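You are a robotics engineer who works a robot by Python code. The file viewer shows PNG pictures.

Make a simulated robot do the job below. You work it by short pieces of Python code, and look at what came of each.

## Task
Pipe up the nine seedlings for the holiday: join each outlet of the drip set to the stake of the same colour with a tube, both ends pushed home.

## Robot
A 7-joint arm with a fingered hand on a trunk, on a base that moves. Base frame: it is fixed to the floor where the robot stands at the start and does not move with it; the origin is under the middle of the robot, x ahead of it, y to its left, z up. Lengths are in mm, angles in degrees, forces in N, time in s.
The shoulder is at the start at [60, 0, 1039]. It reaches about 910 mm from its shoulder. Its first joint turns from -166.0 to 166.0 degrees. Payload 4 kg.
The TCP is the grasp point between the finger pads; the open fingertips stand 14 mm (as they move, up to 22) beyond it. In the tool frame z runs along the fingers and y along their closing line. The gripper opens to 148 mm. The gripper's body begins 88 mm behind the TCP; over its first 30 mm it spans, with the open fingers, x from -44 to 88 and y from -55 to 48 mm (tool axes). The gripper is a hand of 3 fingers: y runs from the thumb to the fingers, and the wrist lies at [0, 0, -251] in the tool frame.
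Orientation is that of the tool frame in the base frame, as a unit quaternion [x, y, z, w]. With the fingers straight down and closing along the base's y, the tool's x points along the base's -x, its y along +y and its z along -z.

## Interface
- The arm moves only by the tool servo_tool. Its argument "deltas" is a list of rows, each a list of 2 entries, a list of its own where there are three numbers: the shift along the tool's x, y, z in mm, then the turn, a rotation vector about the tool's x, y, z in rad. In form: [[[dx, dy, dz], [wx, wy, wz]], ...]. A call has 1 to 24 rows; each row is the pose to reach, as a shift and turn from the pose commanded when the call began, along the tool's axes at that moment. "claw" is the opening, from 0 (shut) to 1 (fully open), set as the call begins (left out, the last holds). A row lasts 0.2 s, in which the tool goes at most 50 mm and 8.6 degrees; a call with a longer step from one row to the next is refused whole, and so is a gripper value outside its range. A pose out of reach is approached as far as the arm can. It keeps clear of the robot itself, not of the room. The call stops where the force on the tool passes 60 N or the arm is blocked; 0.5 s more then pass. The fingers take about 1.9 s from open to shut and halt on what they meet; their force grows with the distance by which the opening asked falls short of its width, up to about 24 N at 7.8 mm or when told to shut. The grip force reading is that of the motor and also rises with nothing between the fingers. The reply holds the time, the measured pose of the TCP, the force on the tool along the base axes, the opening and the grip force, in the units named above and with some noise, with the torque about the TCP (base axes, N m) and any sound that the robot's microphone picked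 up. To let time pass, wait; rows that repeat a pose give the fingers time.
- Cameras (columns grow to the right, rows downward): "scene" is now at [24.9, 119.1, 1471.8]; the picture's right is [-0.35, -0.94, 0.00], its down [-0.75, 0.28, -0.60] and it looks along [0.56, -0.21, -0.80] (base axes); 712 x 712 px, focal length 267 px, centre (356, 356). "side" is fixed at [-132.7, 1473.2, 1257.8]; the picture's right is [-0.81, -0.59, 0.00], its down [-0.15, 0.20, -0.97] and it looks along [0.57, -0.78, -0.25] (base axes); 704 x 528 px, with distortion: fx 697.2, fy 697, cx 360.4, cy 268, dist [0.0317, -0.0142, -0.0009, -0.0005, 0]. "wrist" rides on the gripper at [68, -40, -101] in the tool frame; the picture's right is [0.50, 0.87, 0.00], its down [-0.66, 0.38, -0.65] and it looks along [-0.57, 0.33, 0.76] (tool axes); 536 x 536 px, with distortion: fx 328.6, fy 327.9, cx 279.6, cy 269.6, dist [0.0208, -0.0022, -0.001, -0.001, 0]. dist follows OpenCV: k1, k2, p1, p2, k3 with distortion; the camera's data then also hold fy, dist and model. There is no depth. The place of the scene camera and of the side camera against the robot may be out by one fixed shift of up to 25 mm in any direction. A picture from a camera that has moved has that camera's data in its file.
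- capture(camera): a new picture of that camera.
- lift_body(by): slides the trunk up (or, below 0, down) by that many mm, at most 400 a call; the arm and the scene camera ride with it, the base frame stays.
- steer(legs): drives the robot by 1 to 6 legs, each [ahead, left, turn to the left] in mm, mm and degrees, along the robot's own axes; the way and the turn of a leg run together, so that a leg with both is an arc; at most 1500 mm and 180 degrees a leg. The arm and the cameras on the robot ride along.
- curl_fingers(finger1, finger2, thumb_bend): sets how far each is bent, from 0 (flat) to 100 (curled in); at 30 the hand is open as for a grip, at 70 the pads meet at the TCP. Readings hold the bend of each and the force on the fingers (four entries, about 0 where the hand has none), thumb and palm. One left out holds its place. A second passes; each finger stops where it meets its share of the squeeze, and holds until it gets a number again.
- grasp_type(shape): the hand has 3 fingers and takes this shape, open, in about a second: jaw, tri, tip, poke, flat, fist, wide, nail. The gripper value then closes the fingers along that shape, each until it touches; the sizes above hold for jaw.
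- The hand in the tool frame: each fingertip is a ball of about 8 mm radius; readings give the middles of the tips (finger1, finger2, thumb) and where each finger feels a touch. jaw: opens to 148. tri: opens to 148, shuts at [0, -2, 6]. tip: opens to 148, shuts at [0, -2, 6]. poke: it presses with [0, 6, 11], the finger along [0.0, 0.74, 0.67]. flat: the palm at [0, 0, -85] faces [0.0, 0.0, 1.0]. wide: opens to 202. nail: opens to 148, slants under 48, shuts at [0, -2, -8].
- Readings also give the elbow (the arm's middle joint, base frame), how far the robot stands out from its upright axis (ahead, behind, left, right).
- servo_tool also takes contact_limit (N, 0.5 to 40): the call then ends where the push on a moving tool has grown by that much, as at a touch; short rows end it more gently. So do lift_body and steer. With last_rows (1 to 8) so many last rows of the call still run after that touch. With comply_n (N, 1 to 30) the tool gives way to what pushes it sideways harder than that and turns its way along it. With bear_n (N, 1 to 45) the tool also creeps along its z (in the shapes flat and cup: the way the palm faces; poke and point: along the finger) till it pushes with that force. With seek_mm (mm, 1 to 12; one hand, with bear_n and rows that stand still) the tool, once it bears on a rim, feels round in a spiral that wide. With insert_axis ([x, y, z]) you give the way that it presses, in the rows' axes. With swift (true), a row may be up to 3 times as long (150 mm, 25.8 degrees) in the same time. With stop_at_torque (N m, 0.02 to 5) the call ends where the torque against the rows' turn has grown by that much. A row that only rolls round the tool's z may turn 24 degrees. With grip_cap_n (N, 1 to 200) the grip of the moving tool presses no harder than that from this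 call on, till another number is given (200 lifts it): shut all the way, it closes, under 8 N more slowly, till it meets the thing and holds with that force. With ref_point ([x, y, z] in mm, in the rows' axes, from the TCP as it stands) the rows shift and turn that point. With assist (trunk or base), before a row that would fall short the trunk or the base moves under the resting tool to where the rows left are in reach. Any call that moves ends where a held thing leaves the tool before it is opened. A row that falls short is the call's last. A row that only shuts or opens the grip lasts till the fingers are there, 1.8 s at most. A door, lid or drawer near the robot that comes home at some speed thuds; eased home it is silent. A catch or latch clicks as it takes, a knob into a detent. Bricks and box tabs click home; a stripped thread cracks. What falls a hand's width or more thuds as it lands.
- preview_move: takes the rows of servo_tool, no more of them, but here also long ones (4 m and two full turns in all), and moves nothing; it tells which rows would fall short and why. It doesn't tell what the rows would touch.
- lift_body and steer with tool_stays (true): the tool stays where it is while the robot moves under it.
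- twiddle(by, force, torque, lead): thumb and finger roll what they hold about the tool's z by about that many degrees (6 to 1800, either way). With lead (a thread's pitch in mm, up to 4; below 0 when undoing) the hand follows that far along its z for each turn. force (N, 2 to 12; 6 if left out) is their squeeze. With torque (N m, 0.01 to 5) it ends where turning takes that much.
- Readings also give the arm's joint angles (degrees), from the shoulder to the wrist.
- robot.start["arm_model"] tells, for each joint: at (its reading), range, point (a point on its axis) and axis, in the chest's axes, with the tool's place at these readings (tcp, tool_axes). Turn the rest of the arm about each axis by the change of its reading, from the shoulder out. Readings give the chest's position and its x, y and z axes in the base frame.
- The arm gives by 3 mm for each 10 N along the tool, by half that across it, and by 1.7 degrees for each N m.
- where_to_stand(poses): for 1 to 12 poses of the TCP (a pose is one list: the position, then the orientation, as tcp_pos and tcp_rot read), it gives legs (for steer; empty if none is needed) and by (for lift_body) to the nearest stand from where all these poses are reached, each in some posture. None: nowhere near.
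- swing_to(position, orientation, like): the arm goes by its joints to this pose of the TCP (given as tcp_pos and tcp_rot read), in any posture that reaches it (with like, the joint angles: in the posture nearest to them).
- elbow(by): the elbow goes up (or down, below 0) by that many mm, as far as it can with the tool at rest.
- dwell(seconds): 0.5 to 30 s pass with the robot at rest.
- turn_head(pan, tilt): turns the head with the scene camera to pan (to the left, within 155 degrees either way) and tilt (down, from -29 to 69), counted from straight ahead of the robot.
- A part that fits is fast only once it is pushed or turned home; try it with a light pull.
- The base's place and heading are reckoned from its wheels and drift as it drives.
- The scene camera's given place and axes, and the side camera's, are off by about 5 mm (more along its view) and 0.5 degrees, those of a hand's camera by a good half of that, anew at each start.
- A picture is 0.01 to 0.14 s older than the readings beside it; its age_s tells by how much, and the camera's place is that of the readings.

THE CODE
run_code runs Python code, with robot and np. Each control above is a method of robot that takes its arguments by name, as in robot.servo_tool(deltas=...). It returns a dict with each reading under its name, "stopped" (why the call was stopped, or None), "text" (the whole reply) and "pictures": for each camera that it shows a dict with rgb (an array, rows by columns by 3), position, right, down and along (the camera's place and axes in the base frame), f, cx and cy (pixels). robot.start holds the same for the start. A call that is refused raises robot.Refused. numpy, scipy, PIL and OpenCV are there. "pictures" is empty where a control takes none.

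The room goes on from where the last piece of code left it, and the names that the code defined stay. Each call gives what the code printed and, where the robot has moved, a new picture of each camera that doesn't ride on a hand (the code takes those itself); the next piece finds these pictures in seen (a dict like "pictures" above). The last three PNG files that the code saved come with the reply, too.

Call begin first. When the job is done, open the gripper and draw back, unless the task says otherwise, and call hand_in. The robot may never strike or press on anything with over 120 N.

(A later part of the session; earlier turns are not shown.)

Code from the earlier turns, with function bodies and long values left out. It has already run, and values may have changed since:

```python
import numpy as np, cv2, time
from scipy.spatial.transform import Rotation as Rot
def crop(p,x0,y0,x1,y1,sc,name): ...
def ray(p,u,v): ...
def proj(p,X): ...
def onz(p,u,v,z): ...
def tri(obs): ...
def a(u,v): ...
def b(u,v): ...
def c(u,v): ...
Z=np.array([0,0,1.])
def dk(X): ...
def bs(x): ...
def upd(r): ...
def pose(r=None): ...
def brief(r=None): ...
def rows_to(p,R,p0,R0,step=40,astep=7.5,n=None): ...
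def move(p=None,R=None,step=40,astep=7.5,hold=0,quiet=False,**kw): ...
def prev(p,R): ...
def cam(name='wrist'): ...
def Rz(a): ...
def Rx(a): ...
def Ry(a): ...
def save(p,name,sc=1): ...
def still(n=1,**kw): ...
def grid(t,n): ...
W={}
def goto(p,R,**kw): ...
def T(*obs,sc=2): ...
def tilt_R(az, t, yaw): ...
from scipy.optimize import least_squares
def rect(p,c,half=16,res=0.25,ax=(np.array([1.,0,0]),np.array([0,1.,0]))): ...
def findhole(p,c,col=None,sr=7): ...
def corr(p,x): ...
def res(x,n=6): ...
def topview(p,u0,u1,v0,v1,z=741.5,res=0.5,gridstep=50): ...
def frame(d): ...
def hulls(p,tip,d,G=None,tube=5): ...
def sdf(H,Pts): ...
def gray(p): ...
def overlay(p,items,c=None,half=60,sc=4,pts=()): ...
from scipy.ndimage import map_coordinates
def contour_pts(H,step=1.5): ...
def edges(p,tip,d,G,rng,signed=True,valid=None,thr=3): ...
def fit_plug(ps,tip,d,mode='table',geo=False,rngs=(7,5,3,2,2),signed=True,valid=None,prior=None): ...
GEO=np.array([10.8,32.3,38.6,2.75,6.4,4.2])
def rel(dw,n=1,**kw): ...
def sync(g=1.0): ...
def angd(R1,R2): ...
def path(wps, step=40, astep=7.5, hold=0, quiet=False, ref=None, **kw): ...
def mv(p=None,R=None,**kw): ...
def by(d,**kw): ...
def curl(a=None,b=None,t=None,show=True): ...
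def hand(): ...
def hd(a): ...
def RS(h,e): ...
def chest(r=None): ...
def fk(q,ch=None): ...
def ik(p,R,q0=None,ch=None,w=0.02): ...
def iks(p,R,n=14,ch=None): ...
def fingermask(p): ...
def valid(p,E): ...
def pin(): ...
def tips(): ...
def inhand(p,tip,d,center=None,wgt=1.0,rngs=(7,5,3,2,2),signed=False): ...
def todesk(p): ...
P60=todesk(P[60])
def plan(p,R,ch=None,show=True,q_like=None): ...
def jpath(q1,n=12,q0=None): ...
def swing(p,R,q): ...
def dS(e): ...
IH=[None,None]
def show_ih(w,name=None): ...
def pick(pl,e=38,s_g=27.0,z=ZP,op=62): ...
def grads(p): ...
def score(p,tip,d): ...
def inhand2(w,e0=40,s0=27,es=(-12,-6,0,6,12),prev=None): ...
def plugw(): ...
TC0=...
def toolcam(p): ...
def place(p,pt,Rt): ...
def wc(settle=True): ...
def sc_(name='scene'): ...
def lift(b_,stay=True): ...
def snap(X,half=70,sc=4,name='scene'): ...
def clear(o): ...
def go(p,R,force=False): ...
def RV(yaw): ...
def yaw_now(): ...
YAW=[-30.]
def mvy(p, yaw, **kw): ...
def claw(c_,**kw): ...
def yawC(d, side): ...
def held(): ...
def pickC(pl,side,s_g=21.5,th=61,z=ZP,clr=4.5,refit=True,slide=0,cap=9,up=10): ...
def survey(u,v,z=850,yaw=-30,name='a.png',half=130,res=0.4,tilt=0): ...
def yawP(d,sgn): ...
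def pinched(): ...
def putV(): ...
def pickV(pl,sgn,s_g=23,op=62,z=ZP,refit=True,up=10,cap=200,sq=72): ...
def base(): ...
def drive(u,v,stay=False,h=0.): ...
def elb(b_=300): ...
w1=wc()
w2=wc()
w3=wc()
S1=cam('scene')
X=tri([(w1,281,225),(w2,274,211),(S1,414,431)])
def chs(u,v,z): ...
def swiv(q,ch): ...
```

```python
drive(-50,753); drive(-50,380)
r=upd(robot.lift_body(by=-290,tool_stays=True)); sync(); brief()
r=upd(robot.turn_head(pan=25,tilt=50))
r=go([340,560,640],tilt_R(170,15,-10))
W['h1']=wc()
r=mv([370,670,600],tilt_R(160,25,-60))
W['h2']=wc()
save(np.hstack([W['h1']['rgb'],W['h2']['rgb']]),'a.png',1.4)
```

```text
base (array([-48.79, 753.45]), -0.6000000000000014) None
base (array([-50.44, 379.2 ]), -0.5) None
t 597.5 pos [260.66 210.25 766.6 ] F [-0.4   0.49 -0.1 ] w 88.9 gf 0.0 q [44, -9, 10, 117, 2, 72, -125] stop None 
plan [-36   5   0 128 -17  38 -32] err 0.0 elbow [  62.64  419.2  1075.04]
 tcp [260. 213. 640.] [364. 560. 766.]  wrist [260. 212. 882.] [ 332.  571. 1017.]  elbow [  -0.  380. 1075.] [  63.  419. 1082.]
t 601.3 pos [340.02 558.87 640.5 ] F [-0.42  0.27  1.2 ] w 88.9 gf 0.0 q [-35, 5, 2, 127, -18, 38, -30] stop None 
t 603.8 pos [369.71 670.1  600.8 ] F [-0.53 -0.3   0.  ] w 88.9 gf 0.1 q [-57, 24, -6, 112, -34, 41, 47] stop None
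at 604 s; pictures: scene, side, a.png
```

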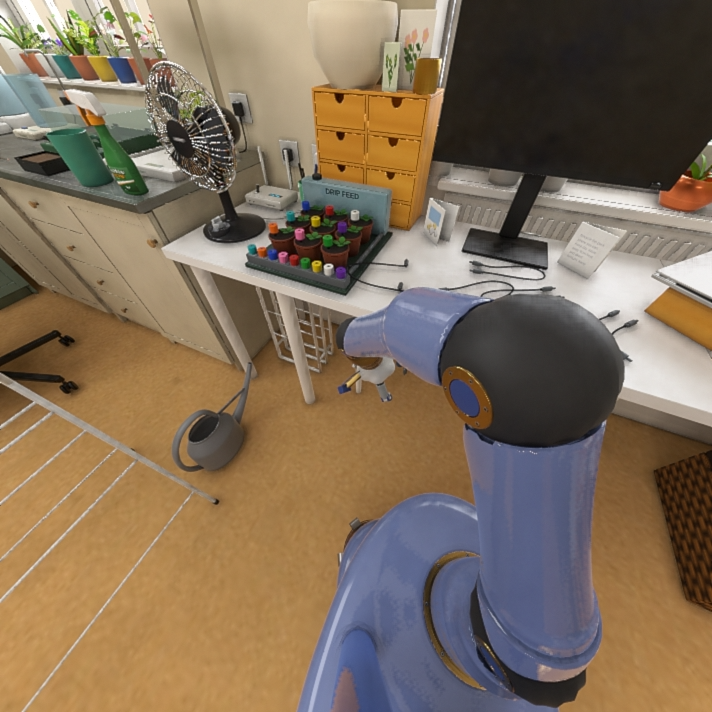

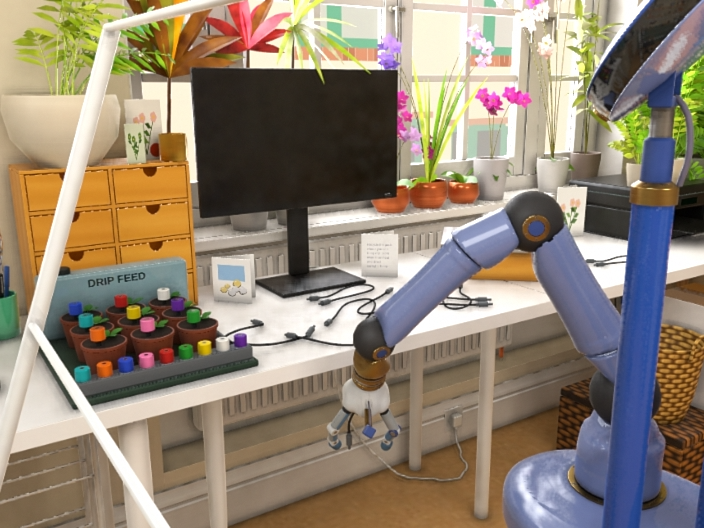

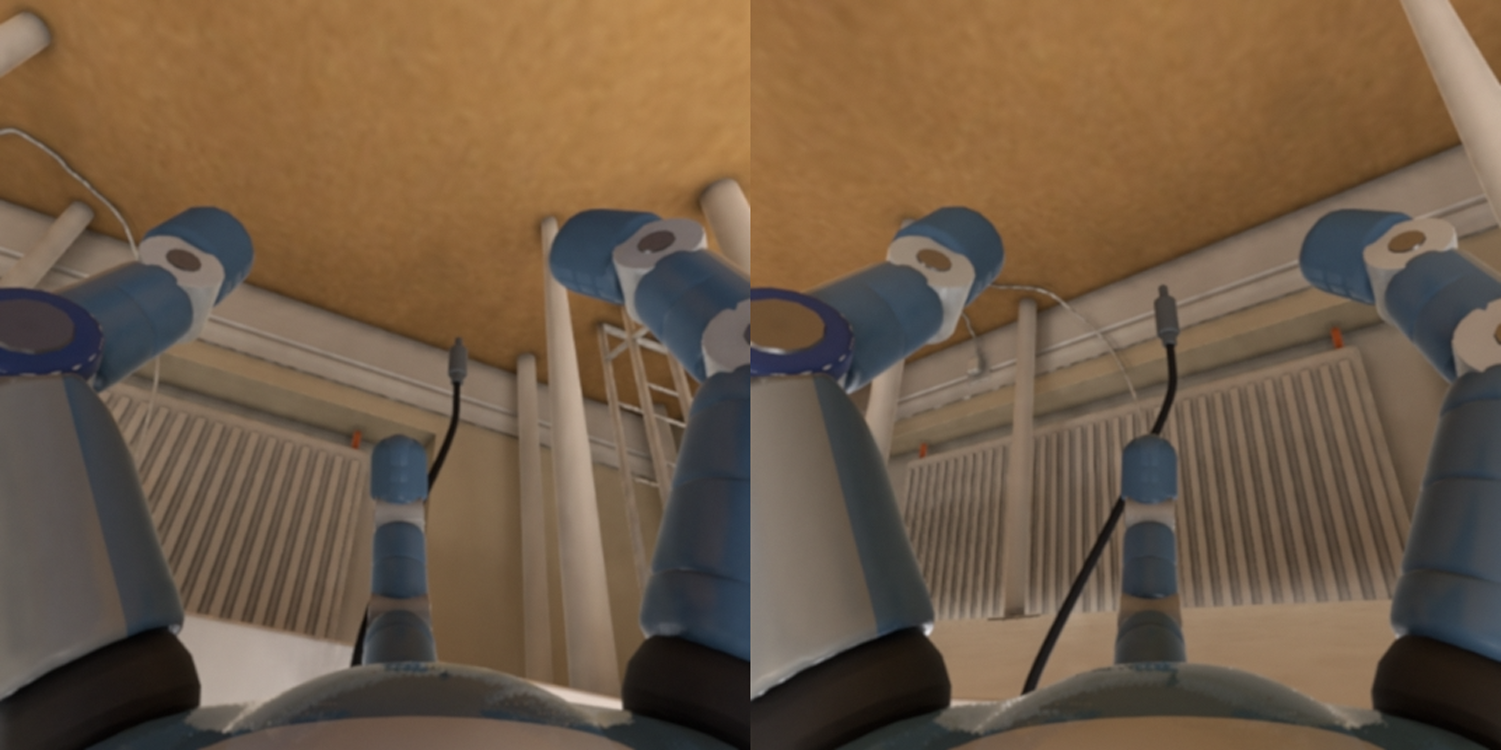

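```python
def px(k,u,v,sc=1.4,ox=0): return (W[k],(u-ox)/sc,v/sc)
tp=tri([px('h1',458,338),px('h2',1163,286,ox=750)]); bt=tri([px('h1',458,383),px('h2',1170,345,ox=750)]); print(tp,bt)
hp=fit_plug([W['h1'],W['h2']],tp[0],[0,0,-1],mode='free',valid=valid,rngs=(5,3,2,2),signed=False); print(hp)
def tubemask(p):
    im=cv2.GaussianBlur(p['rgb'].astype(np.float32),(0,0),0.7); return im.max(2)
def trace(ps,start,d0,n=12,step=8.):
    X=np.array(start,float); d=np.array(d0,float); out=[X]; ms=[tubemask(p) for p in ps]
    for k in range(n):
        d,a,b=frame(d); best=None
        lim=60 if k==0 else 18
        for s1 in np.radians(np.arange(-lim,lim+1,3)):
            for s2 in np.radians(np.arange(-lim,lim+1,3)):
                dd=d+np.tan(s1)*a+np.tan(s2)*b; dd/=np.linalg.norm(dd); Q=X+dd*step*np.array([[0.5],[1.],[1.5],[2.2]])
                c_=sum(np.minimum(map_coordinates(m,proj(p,Q)[:,::-1].T,order=1,mode='nearest'),70).mean() for m,p in zip(ms,ps))+(15 if k else 3)*(s1*s1+s2*s2)
                if best is None or c_<best[0]: best=(c_,dd)
        d=best[1]; X=X+d*step; out.append(X)
    return np.array(out)
tr=trace([W['h1'],W['h2']],hp[0]-38.6*hp[1],[0,0,1.],n=14); print((tr-tr[0]).round())
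save(np.hstack([overlay(W[k],[hp[:2]],half=110,sc=2,pts=tr,c=proj(W[k],tr[4])) for k in('h1','h2')]),'a.png')
```

```text
(array([471.55, 632.19, 503.07]), [0.4, 0.4]) (array([469.55, 633.62, 543.02]), [0.4, 0.4])
(array([471.45, 631.74, 503.84]), array([ 0.06, -0.03, -1.  ]), array([10.8 , 32.3 , 38.6 ,  2.75,  6.4 ,  4.2 ]), (0.24, [44, 62]))
[[  0.   0.   0.]
 [  0.   0.   8.]
 [  0.  -0.  16.]
 [ -1.  -1.  24.]
 [ -3.  -2.  32.]
 [ -5.  -4.  39.]
 [ -8.  -7.  46.]
 [-10.  -9.  53.]
 [-14. -12.  60.]
 [-15. -15.  67.]
 [-19. -18.  74.]
 [-22. -21.  81.]
 [-26. -23.  87.]
 [-30. -24.  94.]
 [-34. -26. 101.]]
at 604 s; pictures: a.png
```

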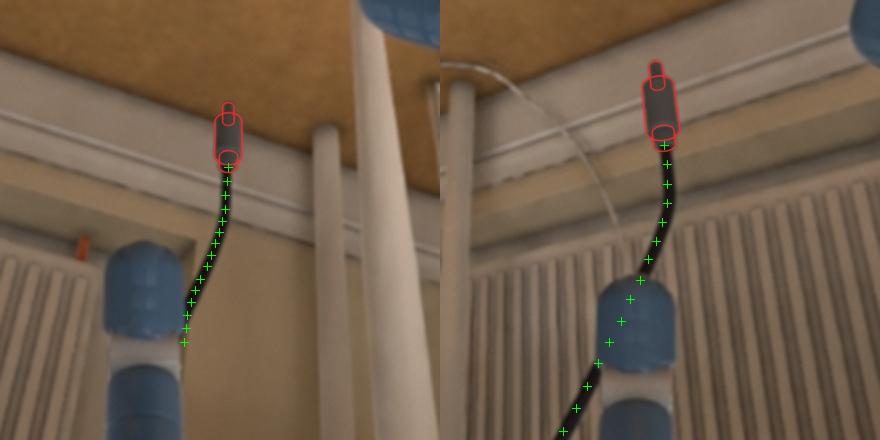

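```python
CEN=np.array([0,0,6.])
def handclear(Xs,c_,R,rho=20):
    T_=(Xs-c_)@R+CEN; rr=np.hypot(T_[:,0],T_[:,1]); z=T_[:,2]
    rad=np.interp(z,[-200,-150,-136,-100,-85],[30,28,32,45,45])
    dp=np.where(z<-85,rr-rad,np.hypot(np.maximum(rr-45,0),z+85)); df=[]
    for a_ in (30,150,270):
        e=np.array([np.cos(np.radians(a_)),np.sin(np.radians(a_)),0]); pts=np.array([e*r_+[0,0,z_] for r_,z_ in zip(np.interp(np.linspace(0,3,19),[0,1,2,3],[rho,rho+16,rho*0.5+38,37]),np.interp(np.linspace(0,3,19),[0,1,2,3],[6,-12,-42,-85]))])
        df.append(np.linalg.norm(T_[:,None]-pts[None],axis=2).min()-10)
    return round(dp.min()-2.5),np.round(np.array(df)-2.5)
def deskclear(c_,R):
    m=1e9
    for z_,rad in [(-95,45),(-136,34),(-170,35),(-210,40),(-251,48)]:
        X=c_+R@np.array([0,0,z_-6.]); m=min(m,np.hypot(max(453-X[0],0),max(X[2]-736,700-X[2],0))-rad)
    X=c_+R@(TC0['position']-CEN); m=min(m,np.hypot(max(453-X[0],0),max(X[2]-736,700-X[2],0))-22)
    return round(m)
c_=hp[0]-24*hp[1]
for az in (130,145,160):
    for t_ in (20,26,32):
        R=tilt_R(az,t_,az-210); print(az,t_,handclear(tr[1:],c_,R),deskclear(c_,R))
```

```text
130 20 (-1, array([20., 11., 20.])) -12
130 26 (7, array([21.,  8., 21.])) 0
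130 32 (15, array([21.,  5., 21.])) 14
145 20 (-8, array([20., 11., 20.])) -2
145 26 (0, array([21.,  9., 21.])) 13
145 32 (8, array([21.,  6., 21.])) 29
160 20 (-15, array([20., 11., 20.])) 5
160 26 (-9, array([20.,  9., 21.])) 22
160 32 (0, array([21.,  7., 21.])) 39
at 604 s; pictures: none, as the robot has not moved
```

```python
def fit_hang(w,hp,rngs=(10,7,4,2,2)):
    z0=hp[0][2]
    return fit_plug([w],hp[0],hp[1],mode='free',valid=valid,rngs=rngs,signed=False,prior=lambda t_,d_:np.r_[(t_[2]-z0)*2,(d_[:2]-hp[1][:2])*30])
R=tilt_R(145,27,-65)
claw(0.5)
r=mv(c_+70*hd(125)+[0,0,0],R,ref=CEN,step=20)
w1=wc(); h1=fit_plug([W['h1'],w1],hp[0],hp[1],mode='free',valid=valid,rngs=(7,4,2,2),signed=False); print(h1[0],h1[1],h1[3])
c_=h1[0]-24*h1[1]
r=mv(c_,R,ref=CEN,step=8)
upd(robot.dwell(seconds=1)); w2=wc(); h2=fit_hang(w2,h1); print(h2[0],h2[1],h2[3])
h3=fit_plug([w1,w2],h1[0],h1[1],mode='free',valid=valid,rngs=(7,4,2,2),signed=False); print(h3[0],h3[1],h3[3])
save(np.hstack([overlay(w1,[h1[:2]],half=90,sc=3),overlay(w2,[h2[:2]],half=90,sc=3,pts=[c_]),snap(c_,half=45,sc=6,name='side')]),'a.png')
```

```text
t 607.4 pos [427.12 692.73 531.8 ] F [0.   0.85 0.2 ] w 74.3 gf 0.1 q [-55, 42, -7, 95, -32, 45, 48] stop None 
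[472.31 632.04 502.65] [ 0.03 -0.04 -1.  ] (0.27, [46, 91])
t 610.1 pos [470.07 636.05 530.  ] F [ 0.89  0.76 -0.1 ] w 74.3 gf 0.0 q [-48, 41, -8, 98, -34, 40, 42] stop None 
[473.8  630.73 500.49] [ 0.02 -0.02 -1.  ] (0.17, [128])
[473.63 630.85 500.6 ] [ 0.   -0.01 -1.  ] (0.23, [91, 128])
at 612 s; pictures: scene, side, a.png
```

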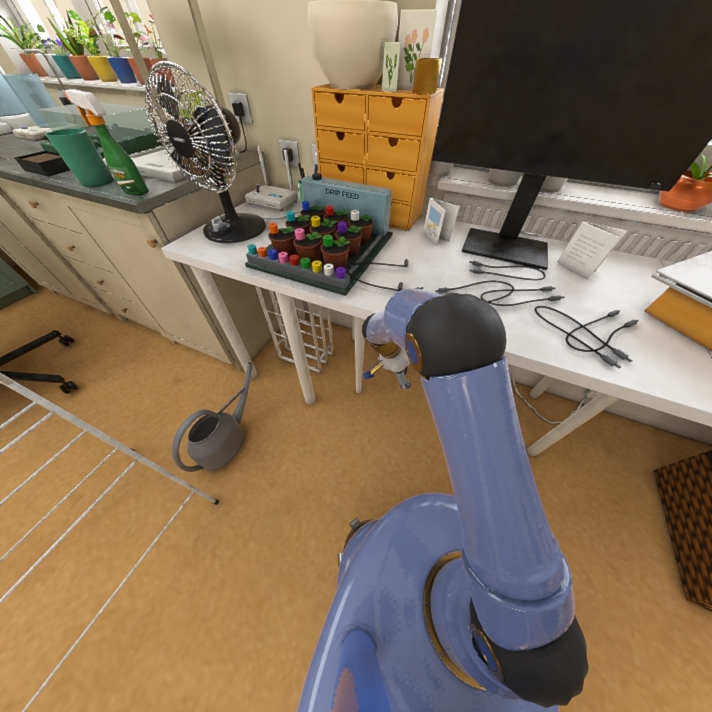

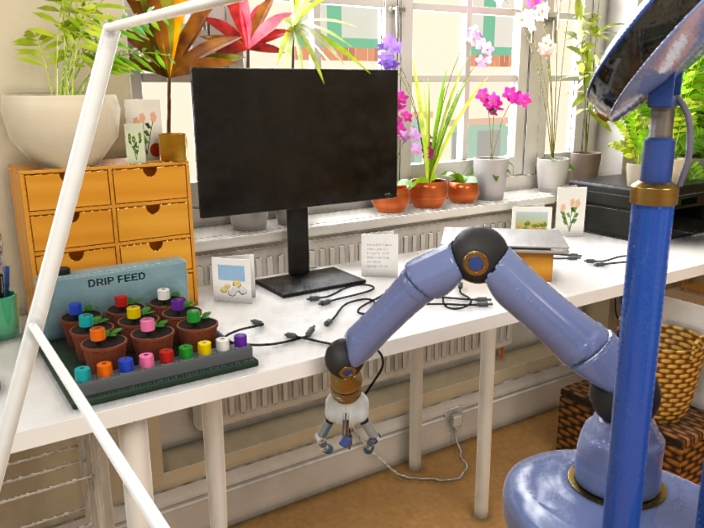

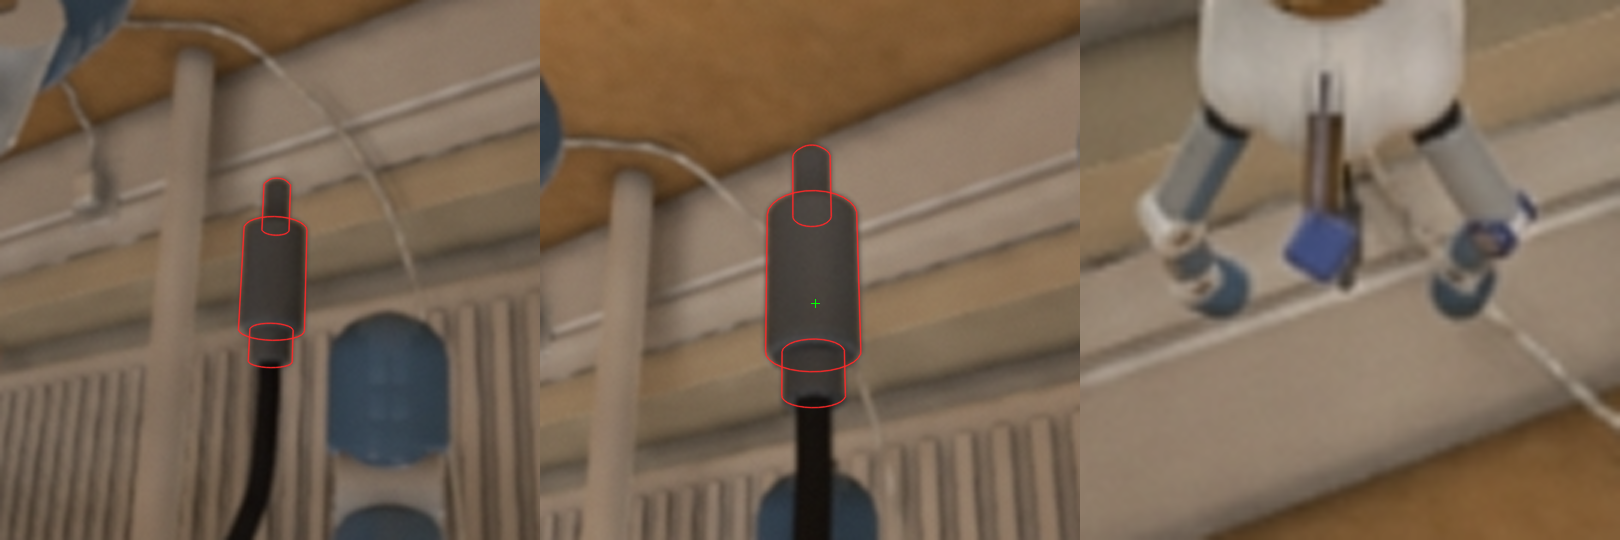

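```python
claw(0.22)
w=wc(); h2=fit_hang(w,h3); print(h2[0],h2[1],h2[3]); t=[overlay(w,[h2[:2]],half=60,sc=4)]
c_=h2[0]-22.5*h2[1]
r=mv(c_,R,ref=CEN,step=8,quiet=True)
claw(0.0,grip_cap_n=14); upd(robot.dwell(seconds=1)); hand()
w=wc(); pt,Rt=w['tcp']
def inhand3(w,tip,d,rngs=(5,3,2,2)):
    q=toolcam(w); c0=tips().mean(0)
    def prior(t_,d_):
        v=c0-t_; v=v-d_*(v@d_); return v*2.0
    ih=fit_plug([q],tip,d,mode='free',valid=valid,prior=prior,rngs=rngs,signed=False); IH[:]=ih[:2]
    v=c0-ih[0]; sg=-(v@ih[1]); print('inhand tip',ih[0],'d',ih[1],'e',np.degrees(np.arccos(ih[1][2])).round(1),'s',sg.round(1),'off',-(v+sg*ih[1]),ih[3])
    return ih
ih=inhand3(w,tips().mean(0)+22.5*(h2[1]@Rt),h2[1]@Rt,rngs=(8,5,3,2,2))
t.append(overlay(toolcam(w),[IH],half=60,sc=4)); save(np.hstack(t),'a.png')
```

```text
[473.7  630.91 500.49] [ 0.01 -0.02 -1.  ] (0.15, [119])
  tips [[12.2, 8.0, 5.5], [-7.1, 4.3, 4.1], [0.4, -10.6, 5.1]] ff [10.0, 6.5, 0.0, 0.0, 9.7, 0.0] gf 9.9 touch [[8.9, 4.6, 5.2], [-2.1, 2.4, 2.6], [1.8, -6.1, 5.5]] F [-0.07  1.04  0.1 ]
inhand tip [13.34 -6.85 20.55] d [ 0.54 -0.38  0.75] e 41.0 s 20.6 off [0.28 0.55 0.08] (0.24, [45])
at 619 s; pictures: scene, side, a.png
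```

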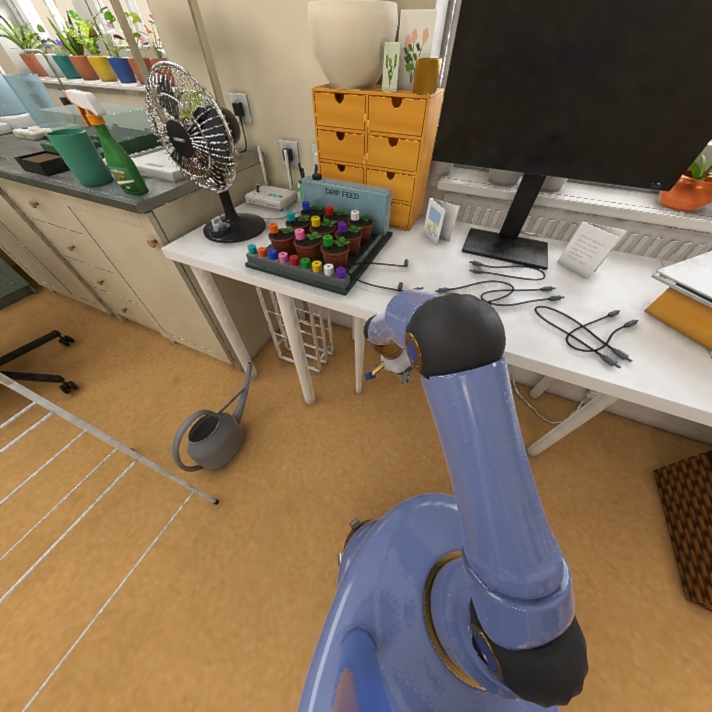

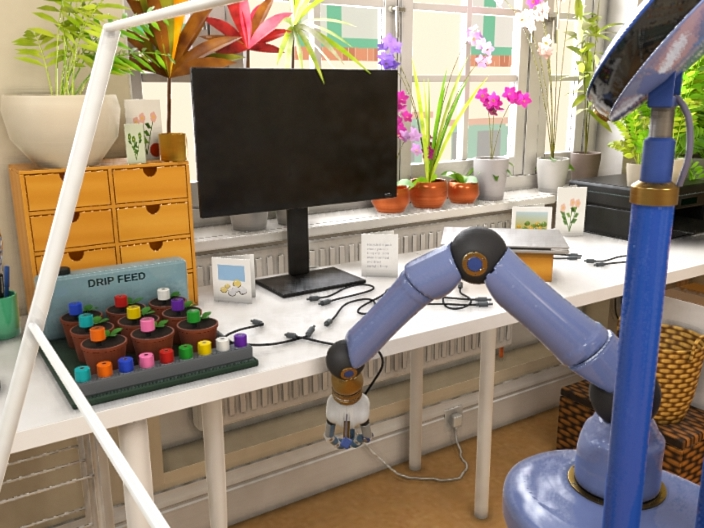

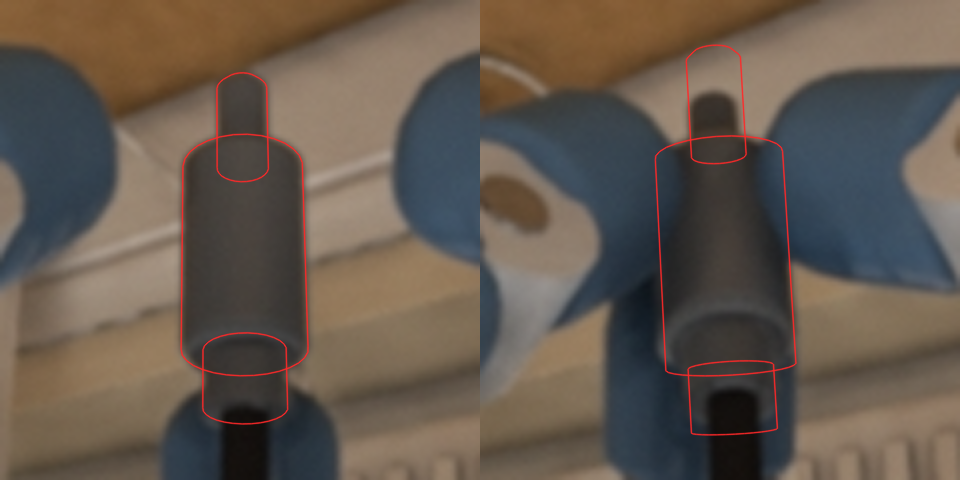

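```python
CD=np.array([0.866,-0.5,0]); CL=np.array([0.5,0.866,0])
def inh(w,ea=range(-10,41,5),la=(-10,-5,0,5,10),ss=range(17,31,2),pr=True):
    q=toolcam(w); c0=tips().mean(0); best=[]
    for a_ in ea:
        for l_ in la:
            d=np.array([0,0,1.])+np.tan(np.radians(a_))*CD+np.tan(np.radians(l_))*CL; d/=np.linalg.norm(d)
            for s_ in ss:
                t_=c0+s_*d; best.append((score(q,t_,d),a_,l_,s_,t_,d))
    best.sort(key=lambda x:-x[0]); out=[]
    def prior(t_,d_):
        v=c0-t_; v=v-d_*(v@d_); return v*1.5
    for b_ in best[:4]:
        ih=fit_plug([q],b_[4],b_[5],mode='free',valid=valid,prior=prior,rngs=(3,2,2),signed=False); out.append((score(q,*ih[:2]),ih))
    sc,ih=max(out,key=lambda x:x[0]); IH[:]=ih[:2]
    v=c0-ih[0]; sg=-(v@ih[1]); d=ih[1]
    if pr: print('inhand tip',ih[0],'tilt cam/lat',np.degrees(np.arctan2([d@CD,d@CL],d[2])).round(1),'s',sg.round(1),'off',-(v+sg*d),ih[3],'sc',round(sc,2),[round(float(np.degrees(np.arctan2(o[1][1]@CD,o[1][1][2])))) for o in out])
    return ih
t0=time.time(); ih=inh(w); print(time.time()-t0)
t=[overlay(toolcam(w),[IH],half=50,sc=5),overlay(toolcam(w),[],c=proj(toolcam(w),IH[0]-20*IH[1]),half=50,sc=5)]; save(np.hstack(t),'a.png')
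```

```text
inhand tip [ 4.75 -0.74 21.14] tilt cam/lat [10.7 -0.3] s 16.5 off [0.18 0.51 0.02] (0.25, [36]) sc 0.13 [0, 11, 11, 5]
2.273017406463623
at 619 s; pictures: a.png
```

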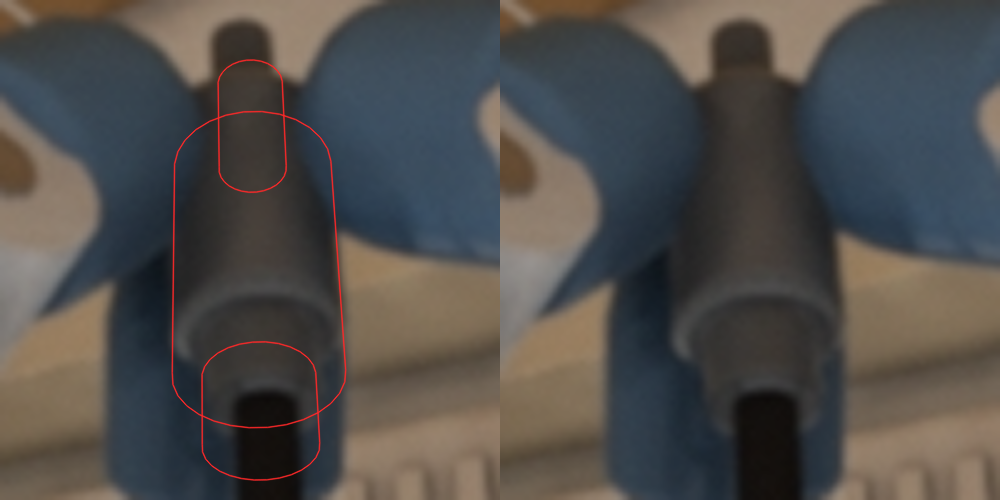

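```python
from scipy.optimize import minimize
def prep(q):
    sm=cv2.GaussianBlur(q['rgb'].astype(np.float32),(0,0),0.8); q['s8']=sm
    q['blue']=np.clip((sm[...,2]-sm[...,0]-7)/8,0,1); q['g']=sm.mean(2); return q
def smp(im,P_):
    if im.ndim==2: return map_coordinates(im,[P_[:,1],P_[:,0]],order=1,mode='nearest')
    return np.stack([map_coordinates(im[...,c],[P_[:,1],P_[:,0]],order=1,mode='nearest') for c in range(3)],1)
def feats(q,tip,d):
    v=q['position']-(tip-20*d); n=v-d*(v@d); n/=np.linalg.norm(n); l=np.cross(d,n)
    def P_(s_,r_,a_): 
        s_,r_,a_=np.broadcast_arrays(s_,r_,np.radians(a_)); return proj(q,tip-d*s_[:,None]+r_[:,None]*(np.cos(a_)[:,None]*n+np.sin(a_)[:,None]*l))
    ax=proj(q,tip)-proj(q,tip-30*d); ax/=np.linalg.norm(ax); lt=P_(np.array([20.,20]),3,np.array([90,-90])); lt=lt[0]-lt[1]; lt/=np.linalg.norm(lt)
    return P_,ax,lt
def score3(q,tip,d,det=False):
    P_,ax,lt=feats(q,tip,d); o=[]
    def edge(pts,nr,cap=22):
        a_=smp(q['s8'],pts+1.3*nr); b_=smp(q['s8'],pts-1.3*nr); ins=1-smp(q['blue'],pts-2.2*nr)
        g=np.sqrt(((a_-b_)**2).mean(1)); return (np.tanh(g/cap)*ins*np.clip((125-smp(q['g'],pts-2.2*nr))/30,0,1)).mean()
    def ridge(pts,cap=9):
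        c0=smp(q['g'],pts); return np.tanh((c0-0.5*(smp(q['g'],pts+2.2*ax)+smp(q['g'],pts-2.2*ax)))/cap).mean()
    ss=np.array([1.,2,3,4.])
    o.append(edge(P_(0.25,2.5,np.array([-35.,-15,0,15,35])),ax)*1.5)
    o.append(0.75*(edge(P_(ss,GEO[3],90),lt)+edge(P_(ss,GEO[3],-90),-lt)))
    o.append(0.5*edge(P_(GEO[0]+0.2,GEO[4],np.array([-48.,-40,-33,33,40,48])),ax))
    ss=np.array([26.,28,30,31.5]); o.append(0.5*(edge(P_(ss,GEO[4],88),lt,14)+edge(P_(ss,GEO[4],-88),-lt,14)))
    o.append(1.3*ridge(P_(GEO[1]-0.15,GEO[4]-0.3,np.arange(-70.,71,14))))
    o.append(0.6*ridge(P_(GEO[2]-0.15,GEO[5]-0.4,np.arange(-60.,61,20))))
    return o if det else sum(o)
def mk(c0,x):
    d=np.array([0,0,1.])+np.tan(np.radians(x[0]))*CD+np.tan(np.radians(x[1]))*CL; d/=np.linalg.norm(d)
    return c0+x[3]*CL+x[2]*d,d
def inh(w,ea=range(-10,41,4),la=(-12,-8,-4,0,4,8,12),ss=np.arange(16,32,1.),pr=True,c0=None):
    q=prep(toolcam(w)); c0=tips().mean(0) if c0 is None else c0
    best=sorted([(-score3(q,*mk(c0,(a_,l_,s_,0))),a_,l_,s_) for a_ in ea for l_ in la for s_ in ss]); out=[]
    for b_ in best[:8]:
        x0=np.array([*b_[1:],0.]); so=minimize(lambda x:-score3(q,*mk(c0,x))+0.06*x[3]**2,x0,method='Nelder-Mead',options=dict(initial_simplex=np.vstack([x0,x0+np.diag([2.,2,0.6,0.5])]),xatol=0.05,fatol=1e-3,maxfev=200)); out.append((so.fun,so.x))
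    f_,x=min(out,key=lambda z:z[0]); IH[:]=mk(c0,x)
    if pr: print('inhand tip',IH[0],'tilt,lat,s,off',x,'score',round(-f_,2),np.round(score3(q,*IH,det=True),2))
    return x,-f_
t0=time.time(); x=inh(w); print(time.time()-t0)
w=wc(); hand(); x=inh(w)
save(overlay(toolcam(w),[IH],half=50,sc=5),'a.png')
```

```text
inhand tip [ 6.13 -2.3  24.85] tilt,lat,s,off [13.88 -1.85 20.52  0.44] score 5.07 [1.47 1.49 0.3  0.88 0.72 0.22]
12.885600328445435
  tips [[12.6, 7.3, 5.6], [-7.1, 4.3, 4.1], [0.4, -10.6, 5.1]] ff [10.5, 5.7, 0.1, 0.1, 10.2, 0.0] gf 10.0 touch [[8.4, 4.5, 6.1], [-2.3, 3.1, 3.0], [2.1, -5.7, 5.6]] F [ 0.26 -0.12  0.4 ]
inhand tip [ 6.06 -2.36 24.84] tilt,lat,s,off [13.8  -2.02 20.51  0.41] score 4.97 [1.46 1.48 0.3  0.86 0.68 0.2 ]
at 619 s; pictures: scene, side, a.png
```

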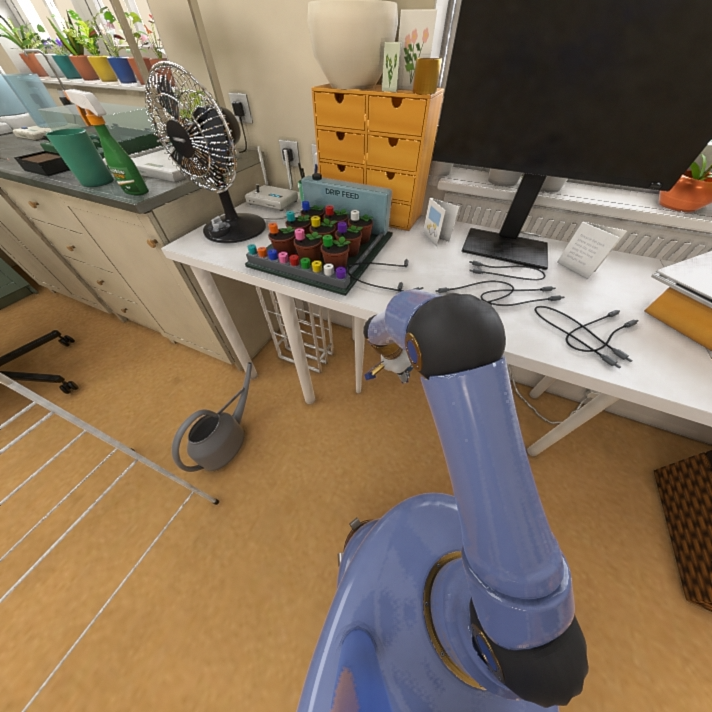

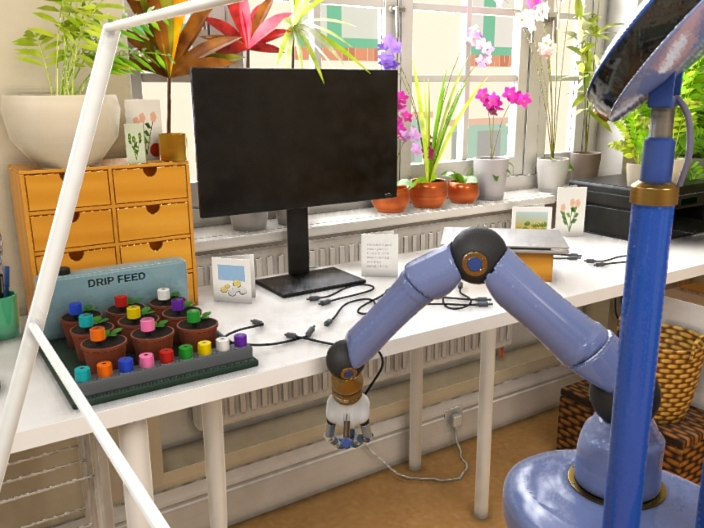

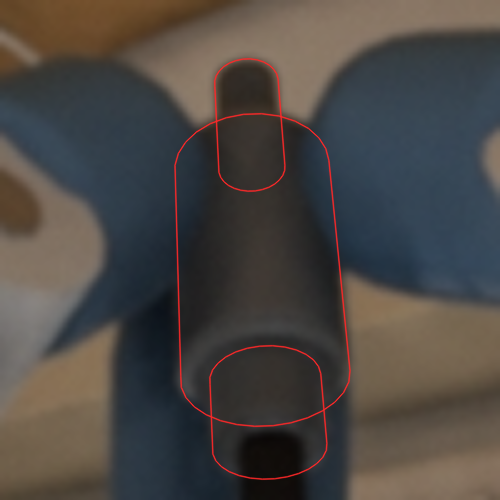

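```python
r=path([([385,640,580],None),([365,640,800],tilt_R(145,14,-65)),([470,660,930],tilt_R(145,14,-65))],step=25); hand()
lift(290)
drive(80,720,stay=True); brief(); hand()
upd(robot.turn_head(pan=10,tilt=50))
t=[snap([520,700,820],half=70,sc=3),snap([520,700,850],half=70,sc=3,name='side')]
r=mv([560,720,1060],None,step=20); hand(); upd(robot.dwell(seconds=1))
t+=[snap([560,720,850],half=70,sc=3),snap([560,720,880],half=105,sc=2,name='side')]
save(grid(t,4),'a.png')
```

```text
OFF [-6.87 -2.42 -6.7 ] 0.522938879894083 head pan, tilt: [25.0, 50.0]
t 623.8 pos [463.13 657.58 923.3 ] F [ 0.32  0.01 -0.2 ] w 9.0 gf 9.9 q [-41, 42, -16, 17, -2, 116, 4] stop off 
['out of reach, approached as far as the arm can: row 21 (row 21: joint 6 at its end (1 is at the shoulder); short by 13.0 mm and 0.0 degrees)']
  tips [[11.6, 8.1, 6.5], [-6.9, 4.1, 3.7], [-0.2, -9.7, 4.7]] ff [12.2, 9.8, 0.1, 0.1, 11.9, 0.0] gf 9.9 touch [[9.0, 4.3, 6.0], [-1.9, 2.3, 4.2], [1.6, -5.0, 4.9]] F [ 0.32  0.01 -0.2 ]
t 628.9 pos [463.46 658.13 923.  ] F [ 0.41  0.05 -0.1 ] w 8.3 gf 9.7 q [-51, 33, -19, 87, -3, 56, 12] stop None 
base (array([ 82.93, 719.43]), -0.8000000000000007) None
t 638.4 pos [464.87 655.77 924.  ] F [ 0.44 -0.05  0.2 ] w 8.4 gf 11.8 q [-30, -4, -35, 138, -16, 34, -18] stop None 
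  tips [[11.6, 8.9, 5.5], [-6.3, 3.7, 4.0], [0.2, -9.0, 4.5]] ff [12.2, 7.6, 0.1, 0.1, 11.4, 0.0] gf 11.8 touch [[8.9, 4.7, 5.5], [-0.8, 2.0, 3.5], [1.9, -4.8, 5.2]] F [ 0.44 -0.05  0.2 ]
t 643.6 pos [ 559.4   721.76 1058.  ] F [ 0.12 -0.6  -1.2 ] w 7.9 gf 10.1 q [-34, 2, -28, 105, -9, 62, -17] stop None 
  tips [[11.6, 8.9, 5.5], [-6.2, 3.2, 4.1], [-0.1, -11.3, 5.9]] ff [9.8, 6.9, 0.1, 0.0, 8.8, 0.0] gf 10.1 touch [[8.8, 5.3, 6.2], [-1.5, 1.0, 4.1], [2.0, -5.9, 5.6]] F [ 0.12 -0.6  -1.2 ]
at 646 s; pictures: scene, side, a.png
```

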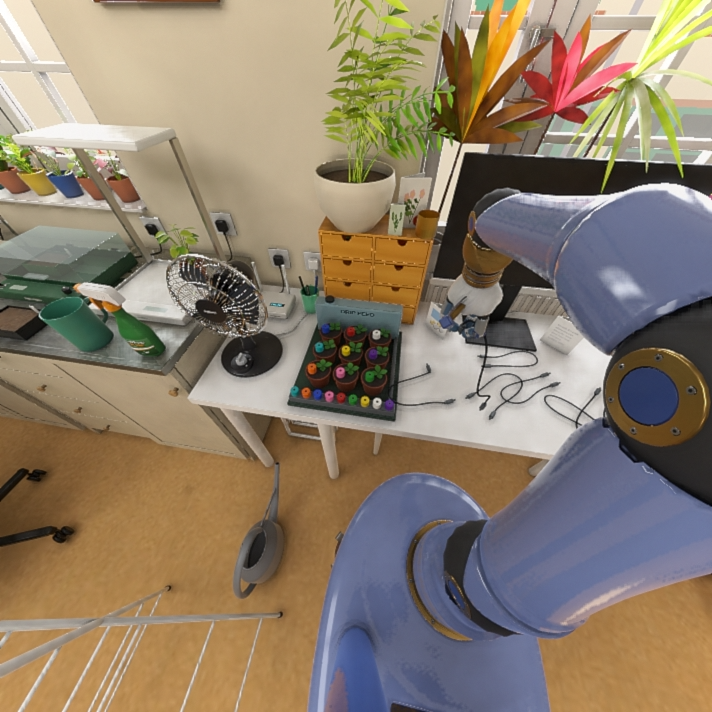

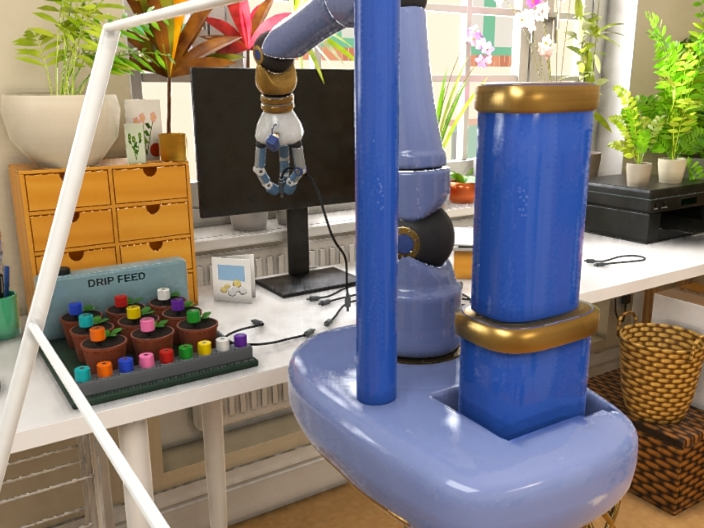

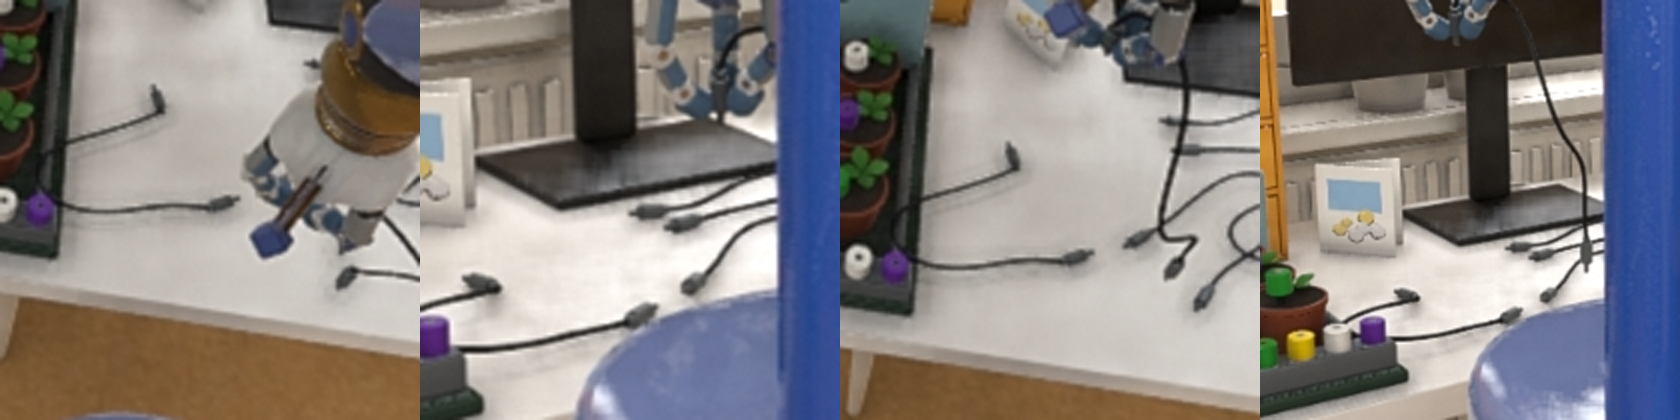

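```python
Sn=cam('scene')
ptsA=[(167,275),(178,258),(200,255),(225,263),(250,283),(265,308),(264,327),(245,338),(215,335),(185,315)]
ptsB=[(498,128),(510,145),(507,180),(492,205),(472,207),(463,190),(467,160),(480,137)]
def fanres(x):
    c_=x[:3]; n=np.array([np.cos(x[3])*np.cos(x[4]),np.sin(x[3])*np.cos(x[4]),np.sin(x[4])]); n,a_,b_=frame(n)
    th=np.linspace(0,2*np.pi,40); pts=np.vstack([c_+x[5]*k*(np.cos(th)[:,None]*a_+np.sin(th)[:,None]*b_)+n*o for k,o in((1,0),(0.8,30),(0.8,-30))]); o=[]
    for p,pp in((Sn,ptsA),(P60,ptsB)):
        o.append(sdf([cv2.convexHull(proj(p,pts).astype(np.float32))[:,0].astype(float)],np.array(pp,float)))
    fanres.pts=pts
    return np.concatenate(o)
so=least_squares(fanres,[640,1370,1010,np.pi,0,150],diff_step=1e-3,x_scale=[100,100,100,1,1,100]); print(so.x,np.degrees(so.x[3:5]),np.abs(so.fun).max())
fanres(so.x); FAN=fanres.pts; print(FAN.min(0),FAN.max(0),FAN[FAN[:,1].argmin()])
```

```text
[ 647.66 1362.02  993.93    3.15  -18.82  138.92] [  180.66 -1078.11] 2.0480013760513884
[ 613.81 1223.56  855.2 ] [ 681.52 1500.94 1132.67] [ 648.88 1223.56  982.76]
at 651 s; pictures: none, as the robot has not moved
```

```python
def RP(yaw,d=None):
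    d=IH[1] if d is None else d; R0=RV(yaw); a=R0@d; ax=np.cross(a,-Z); s_=np.linalg.norm(ax)
    return Rot.from_rotvec(ax/max(s_,1e-9)*np.arctan2(s_,a@-Z)).as_matrix()@R0
r=upd(robot.lift_body(by=90)); sync()
drive(130,790); brief()
YAW[0]=-65
r=path([([520,900,1160],RP(-90)),([520,1110,1160],RP(-115))],step=20); hand(); upd(robot.dwell(seconds=1.5))
upd(robot.turn_head(pan=25,tilt=55))
t=[snap([480,1050,900],half=90,sc=3),snap([480,1050,950],half=135,sc=2,name='side')]
save(grid(t,2),'a.png')
```

```text
base (array([130.71, 788.62]), -1.0) None
t 658.9 pos [ 606.58  789.13 1149.7 ] F [-0.2   0.25 -0.5 ] w 7.4 gf 10.0 q [-33, 2, -28, 105, -9, 62, -17] stop None 
t 661.7 pos [ 521.79  913.26 1158.5 ] F [ 0.22 -0.02 -0.1 ] w 0.0 gf 0.0 q [-44, -2, -12, 108, -15, 73, 37] stop stopped in row 11: the held thing left the tool; the commanded pose is now the measured one 
['heard: thud']
  tips [[9.2, 4.5, 6.3], [-4.7, 3.1, 5.5], [0.1, -6.2, 6.6]] ff [0.0, 0.0, 0.0, 0.0, 0.0, 0.0] gf 0.0 touch None F [ 0.22 -0.02 -0.1 ]
at 667 s; pictures: scene, side, a.png
```

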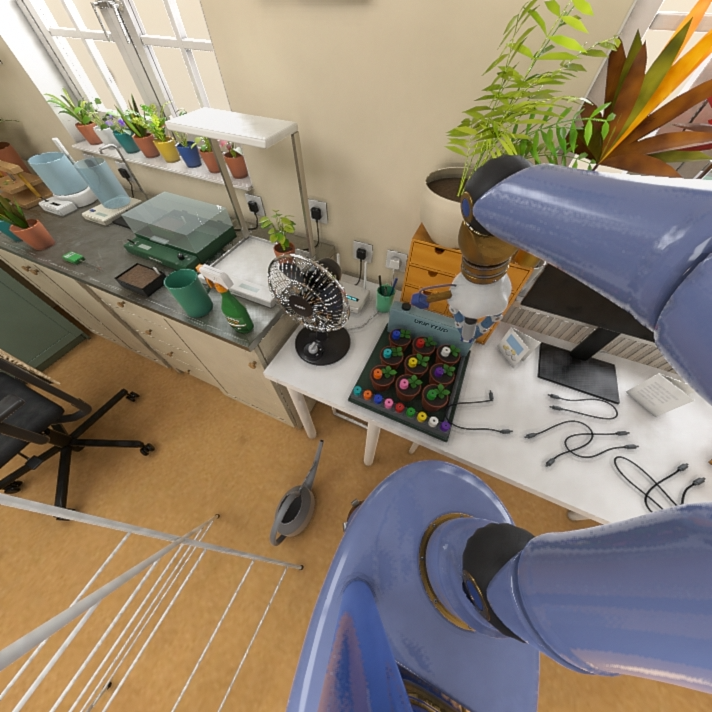

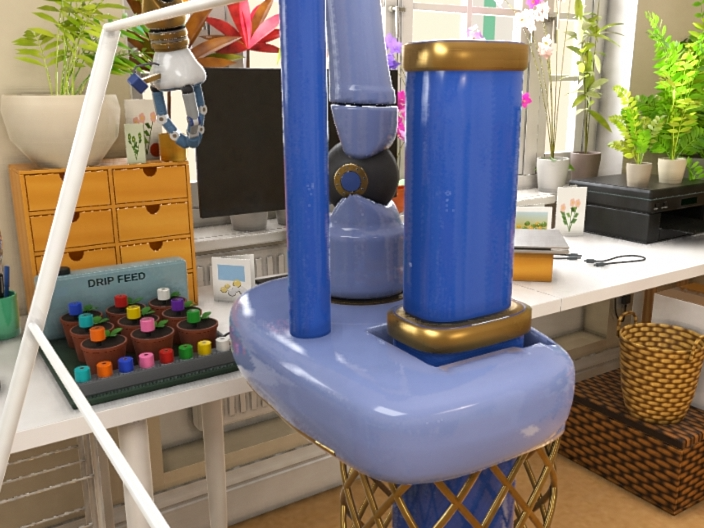

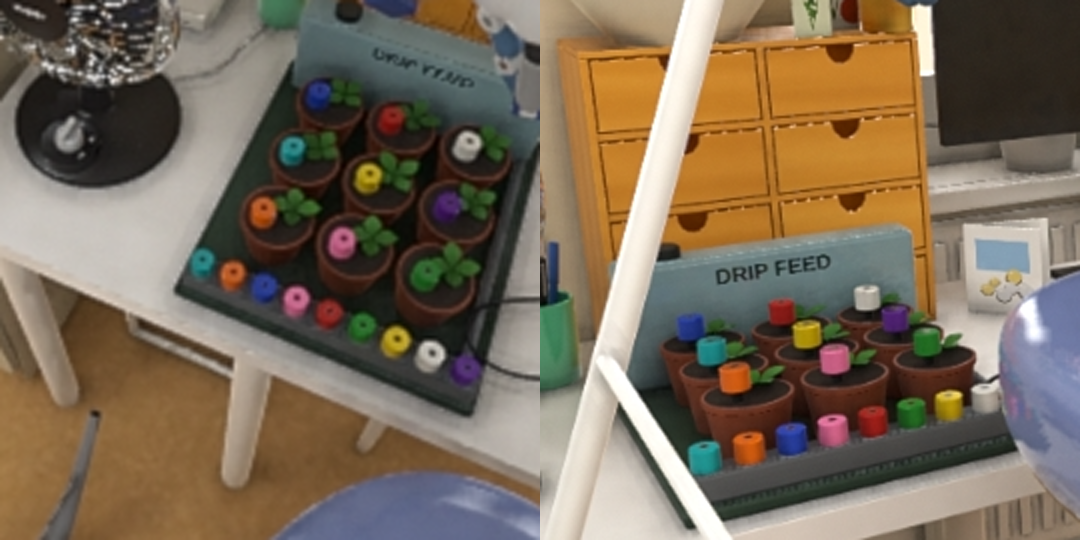

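```python
claw(0.7,grip_cap_n=200)
r=mvy([480,1000,1000],-30)
r=mv([420,1000,850],tilt_R(-30,30,-60)); print(dk(r['elbow']))
w=wc(); save(w,'a.png',1.5)
```

```text
t 674.0 pos [ 480.22  997.77 1000.  ] F [-0.61 -0.65  0.  ] w 101.6 gf 0.1 q [-44, 11, -7, 122, 2, 48, -26] stop None 
t 675.7 pos [ 421.44 1001.2   849.7 ] F [-0.09 -0.03 -0.8 ] w 101.6 gf 0.1 q [-25, 38, -1, 124, 37, 43, -39] stop None 
[ 403.57  885.72 1362.3 ]
at 676 s; pictures: scene, side, a.png
```

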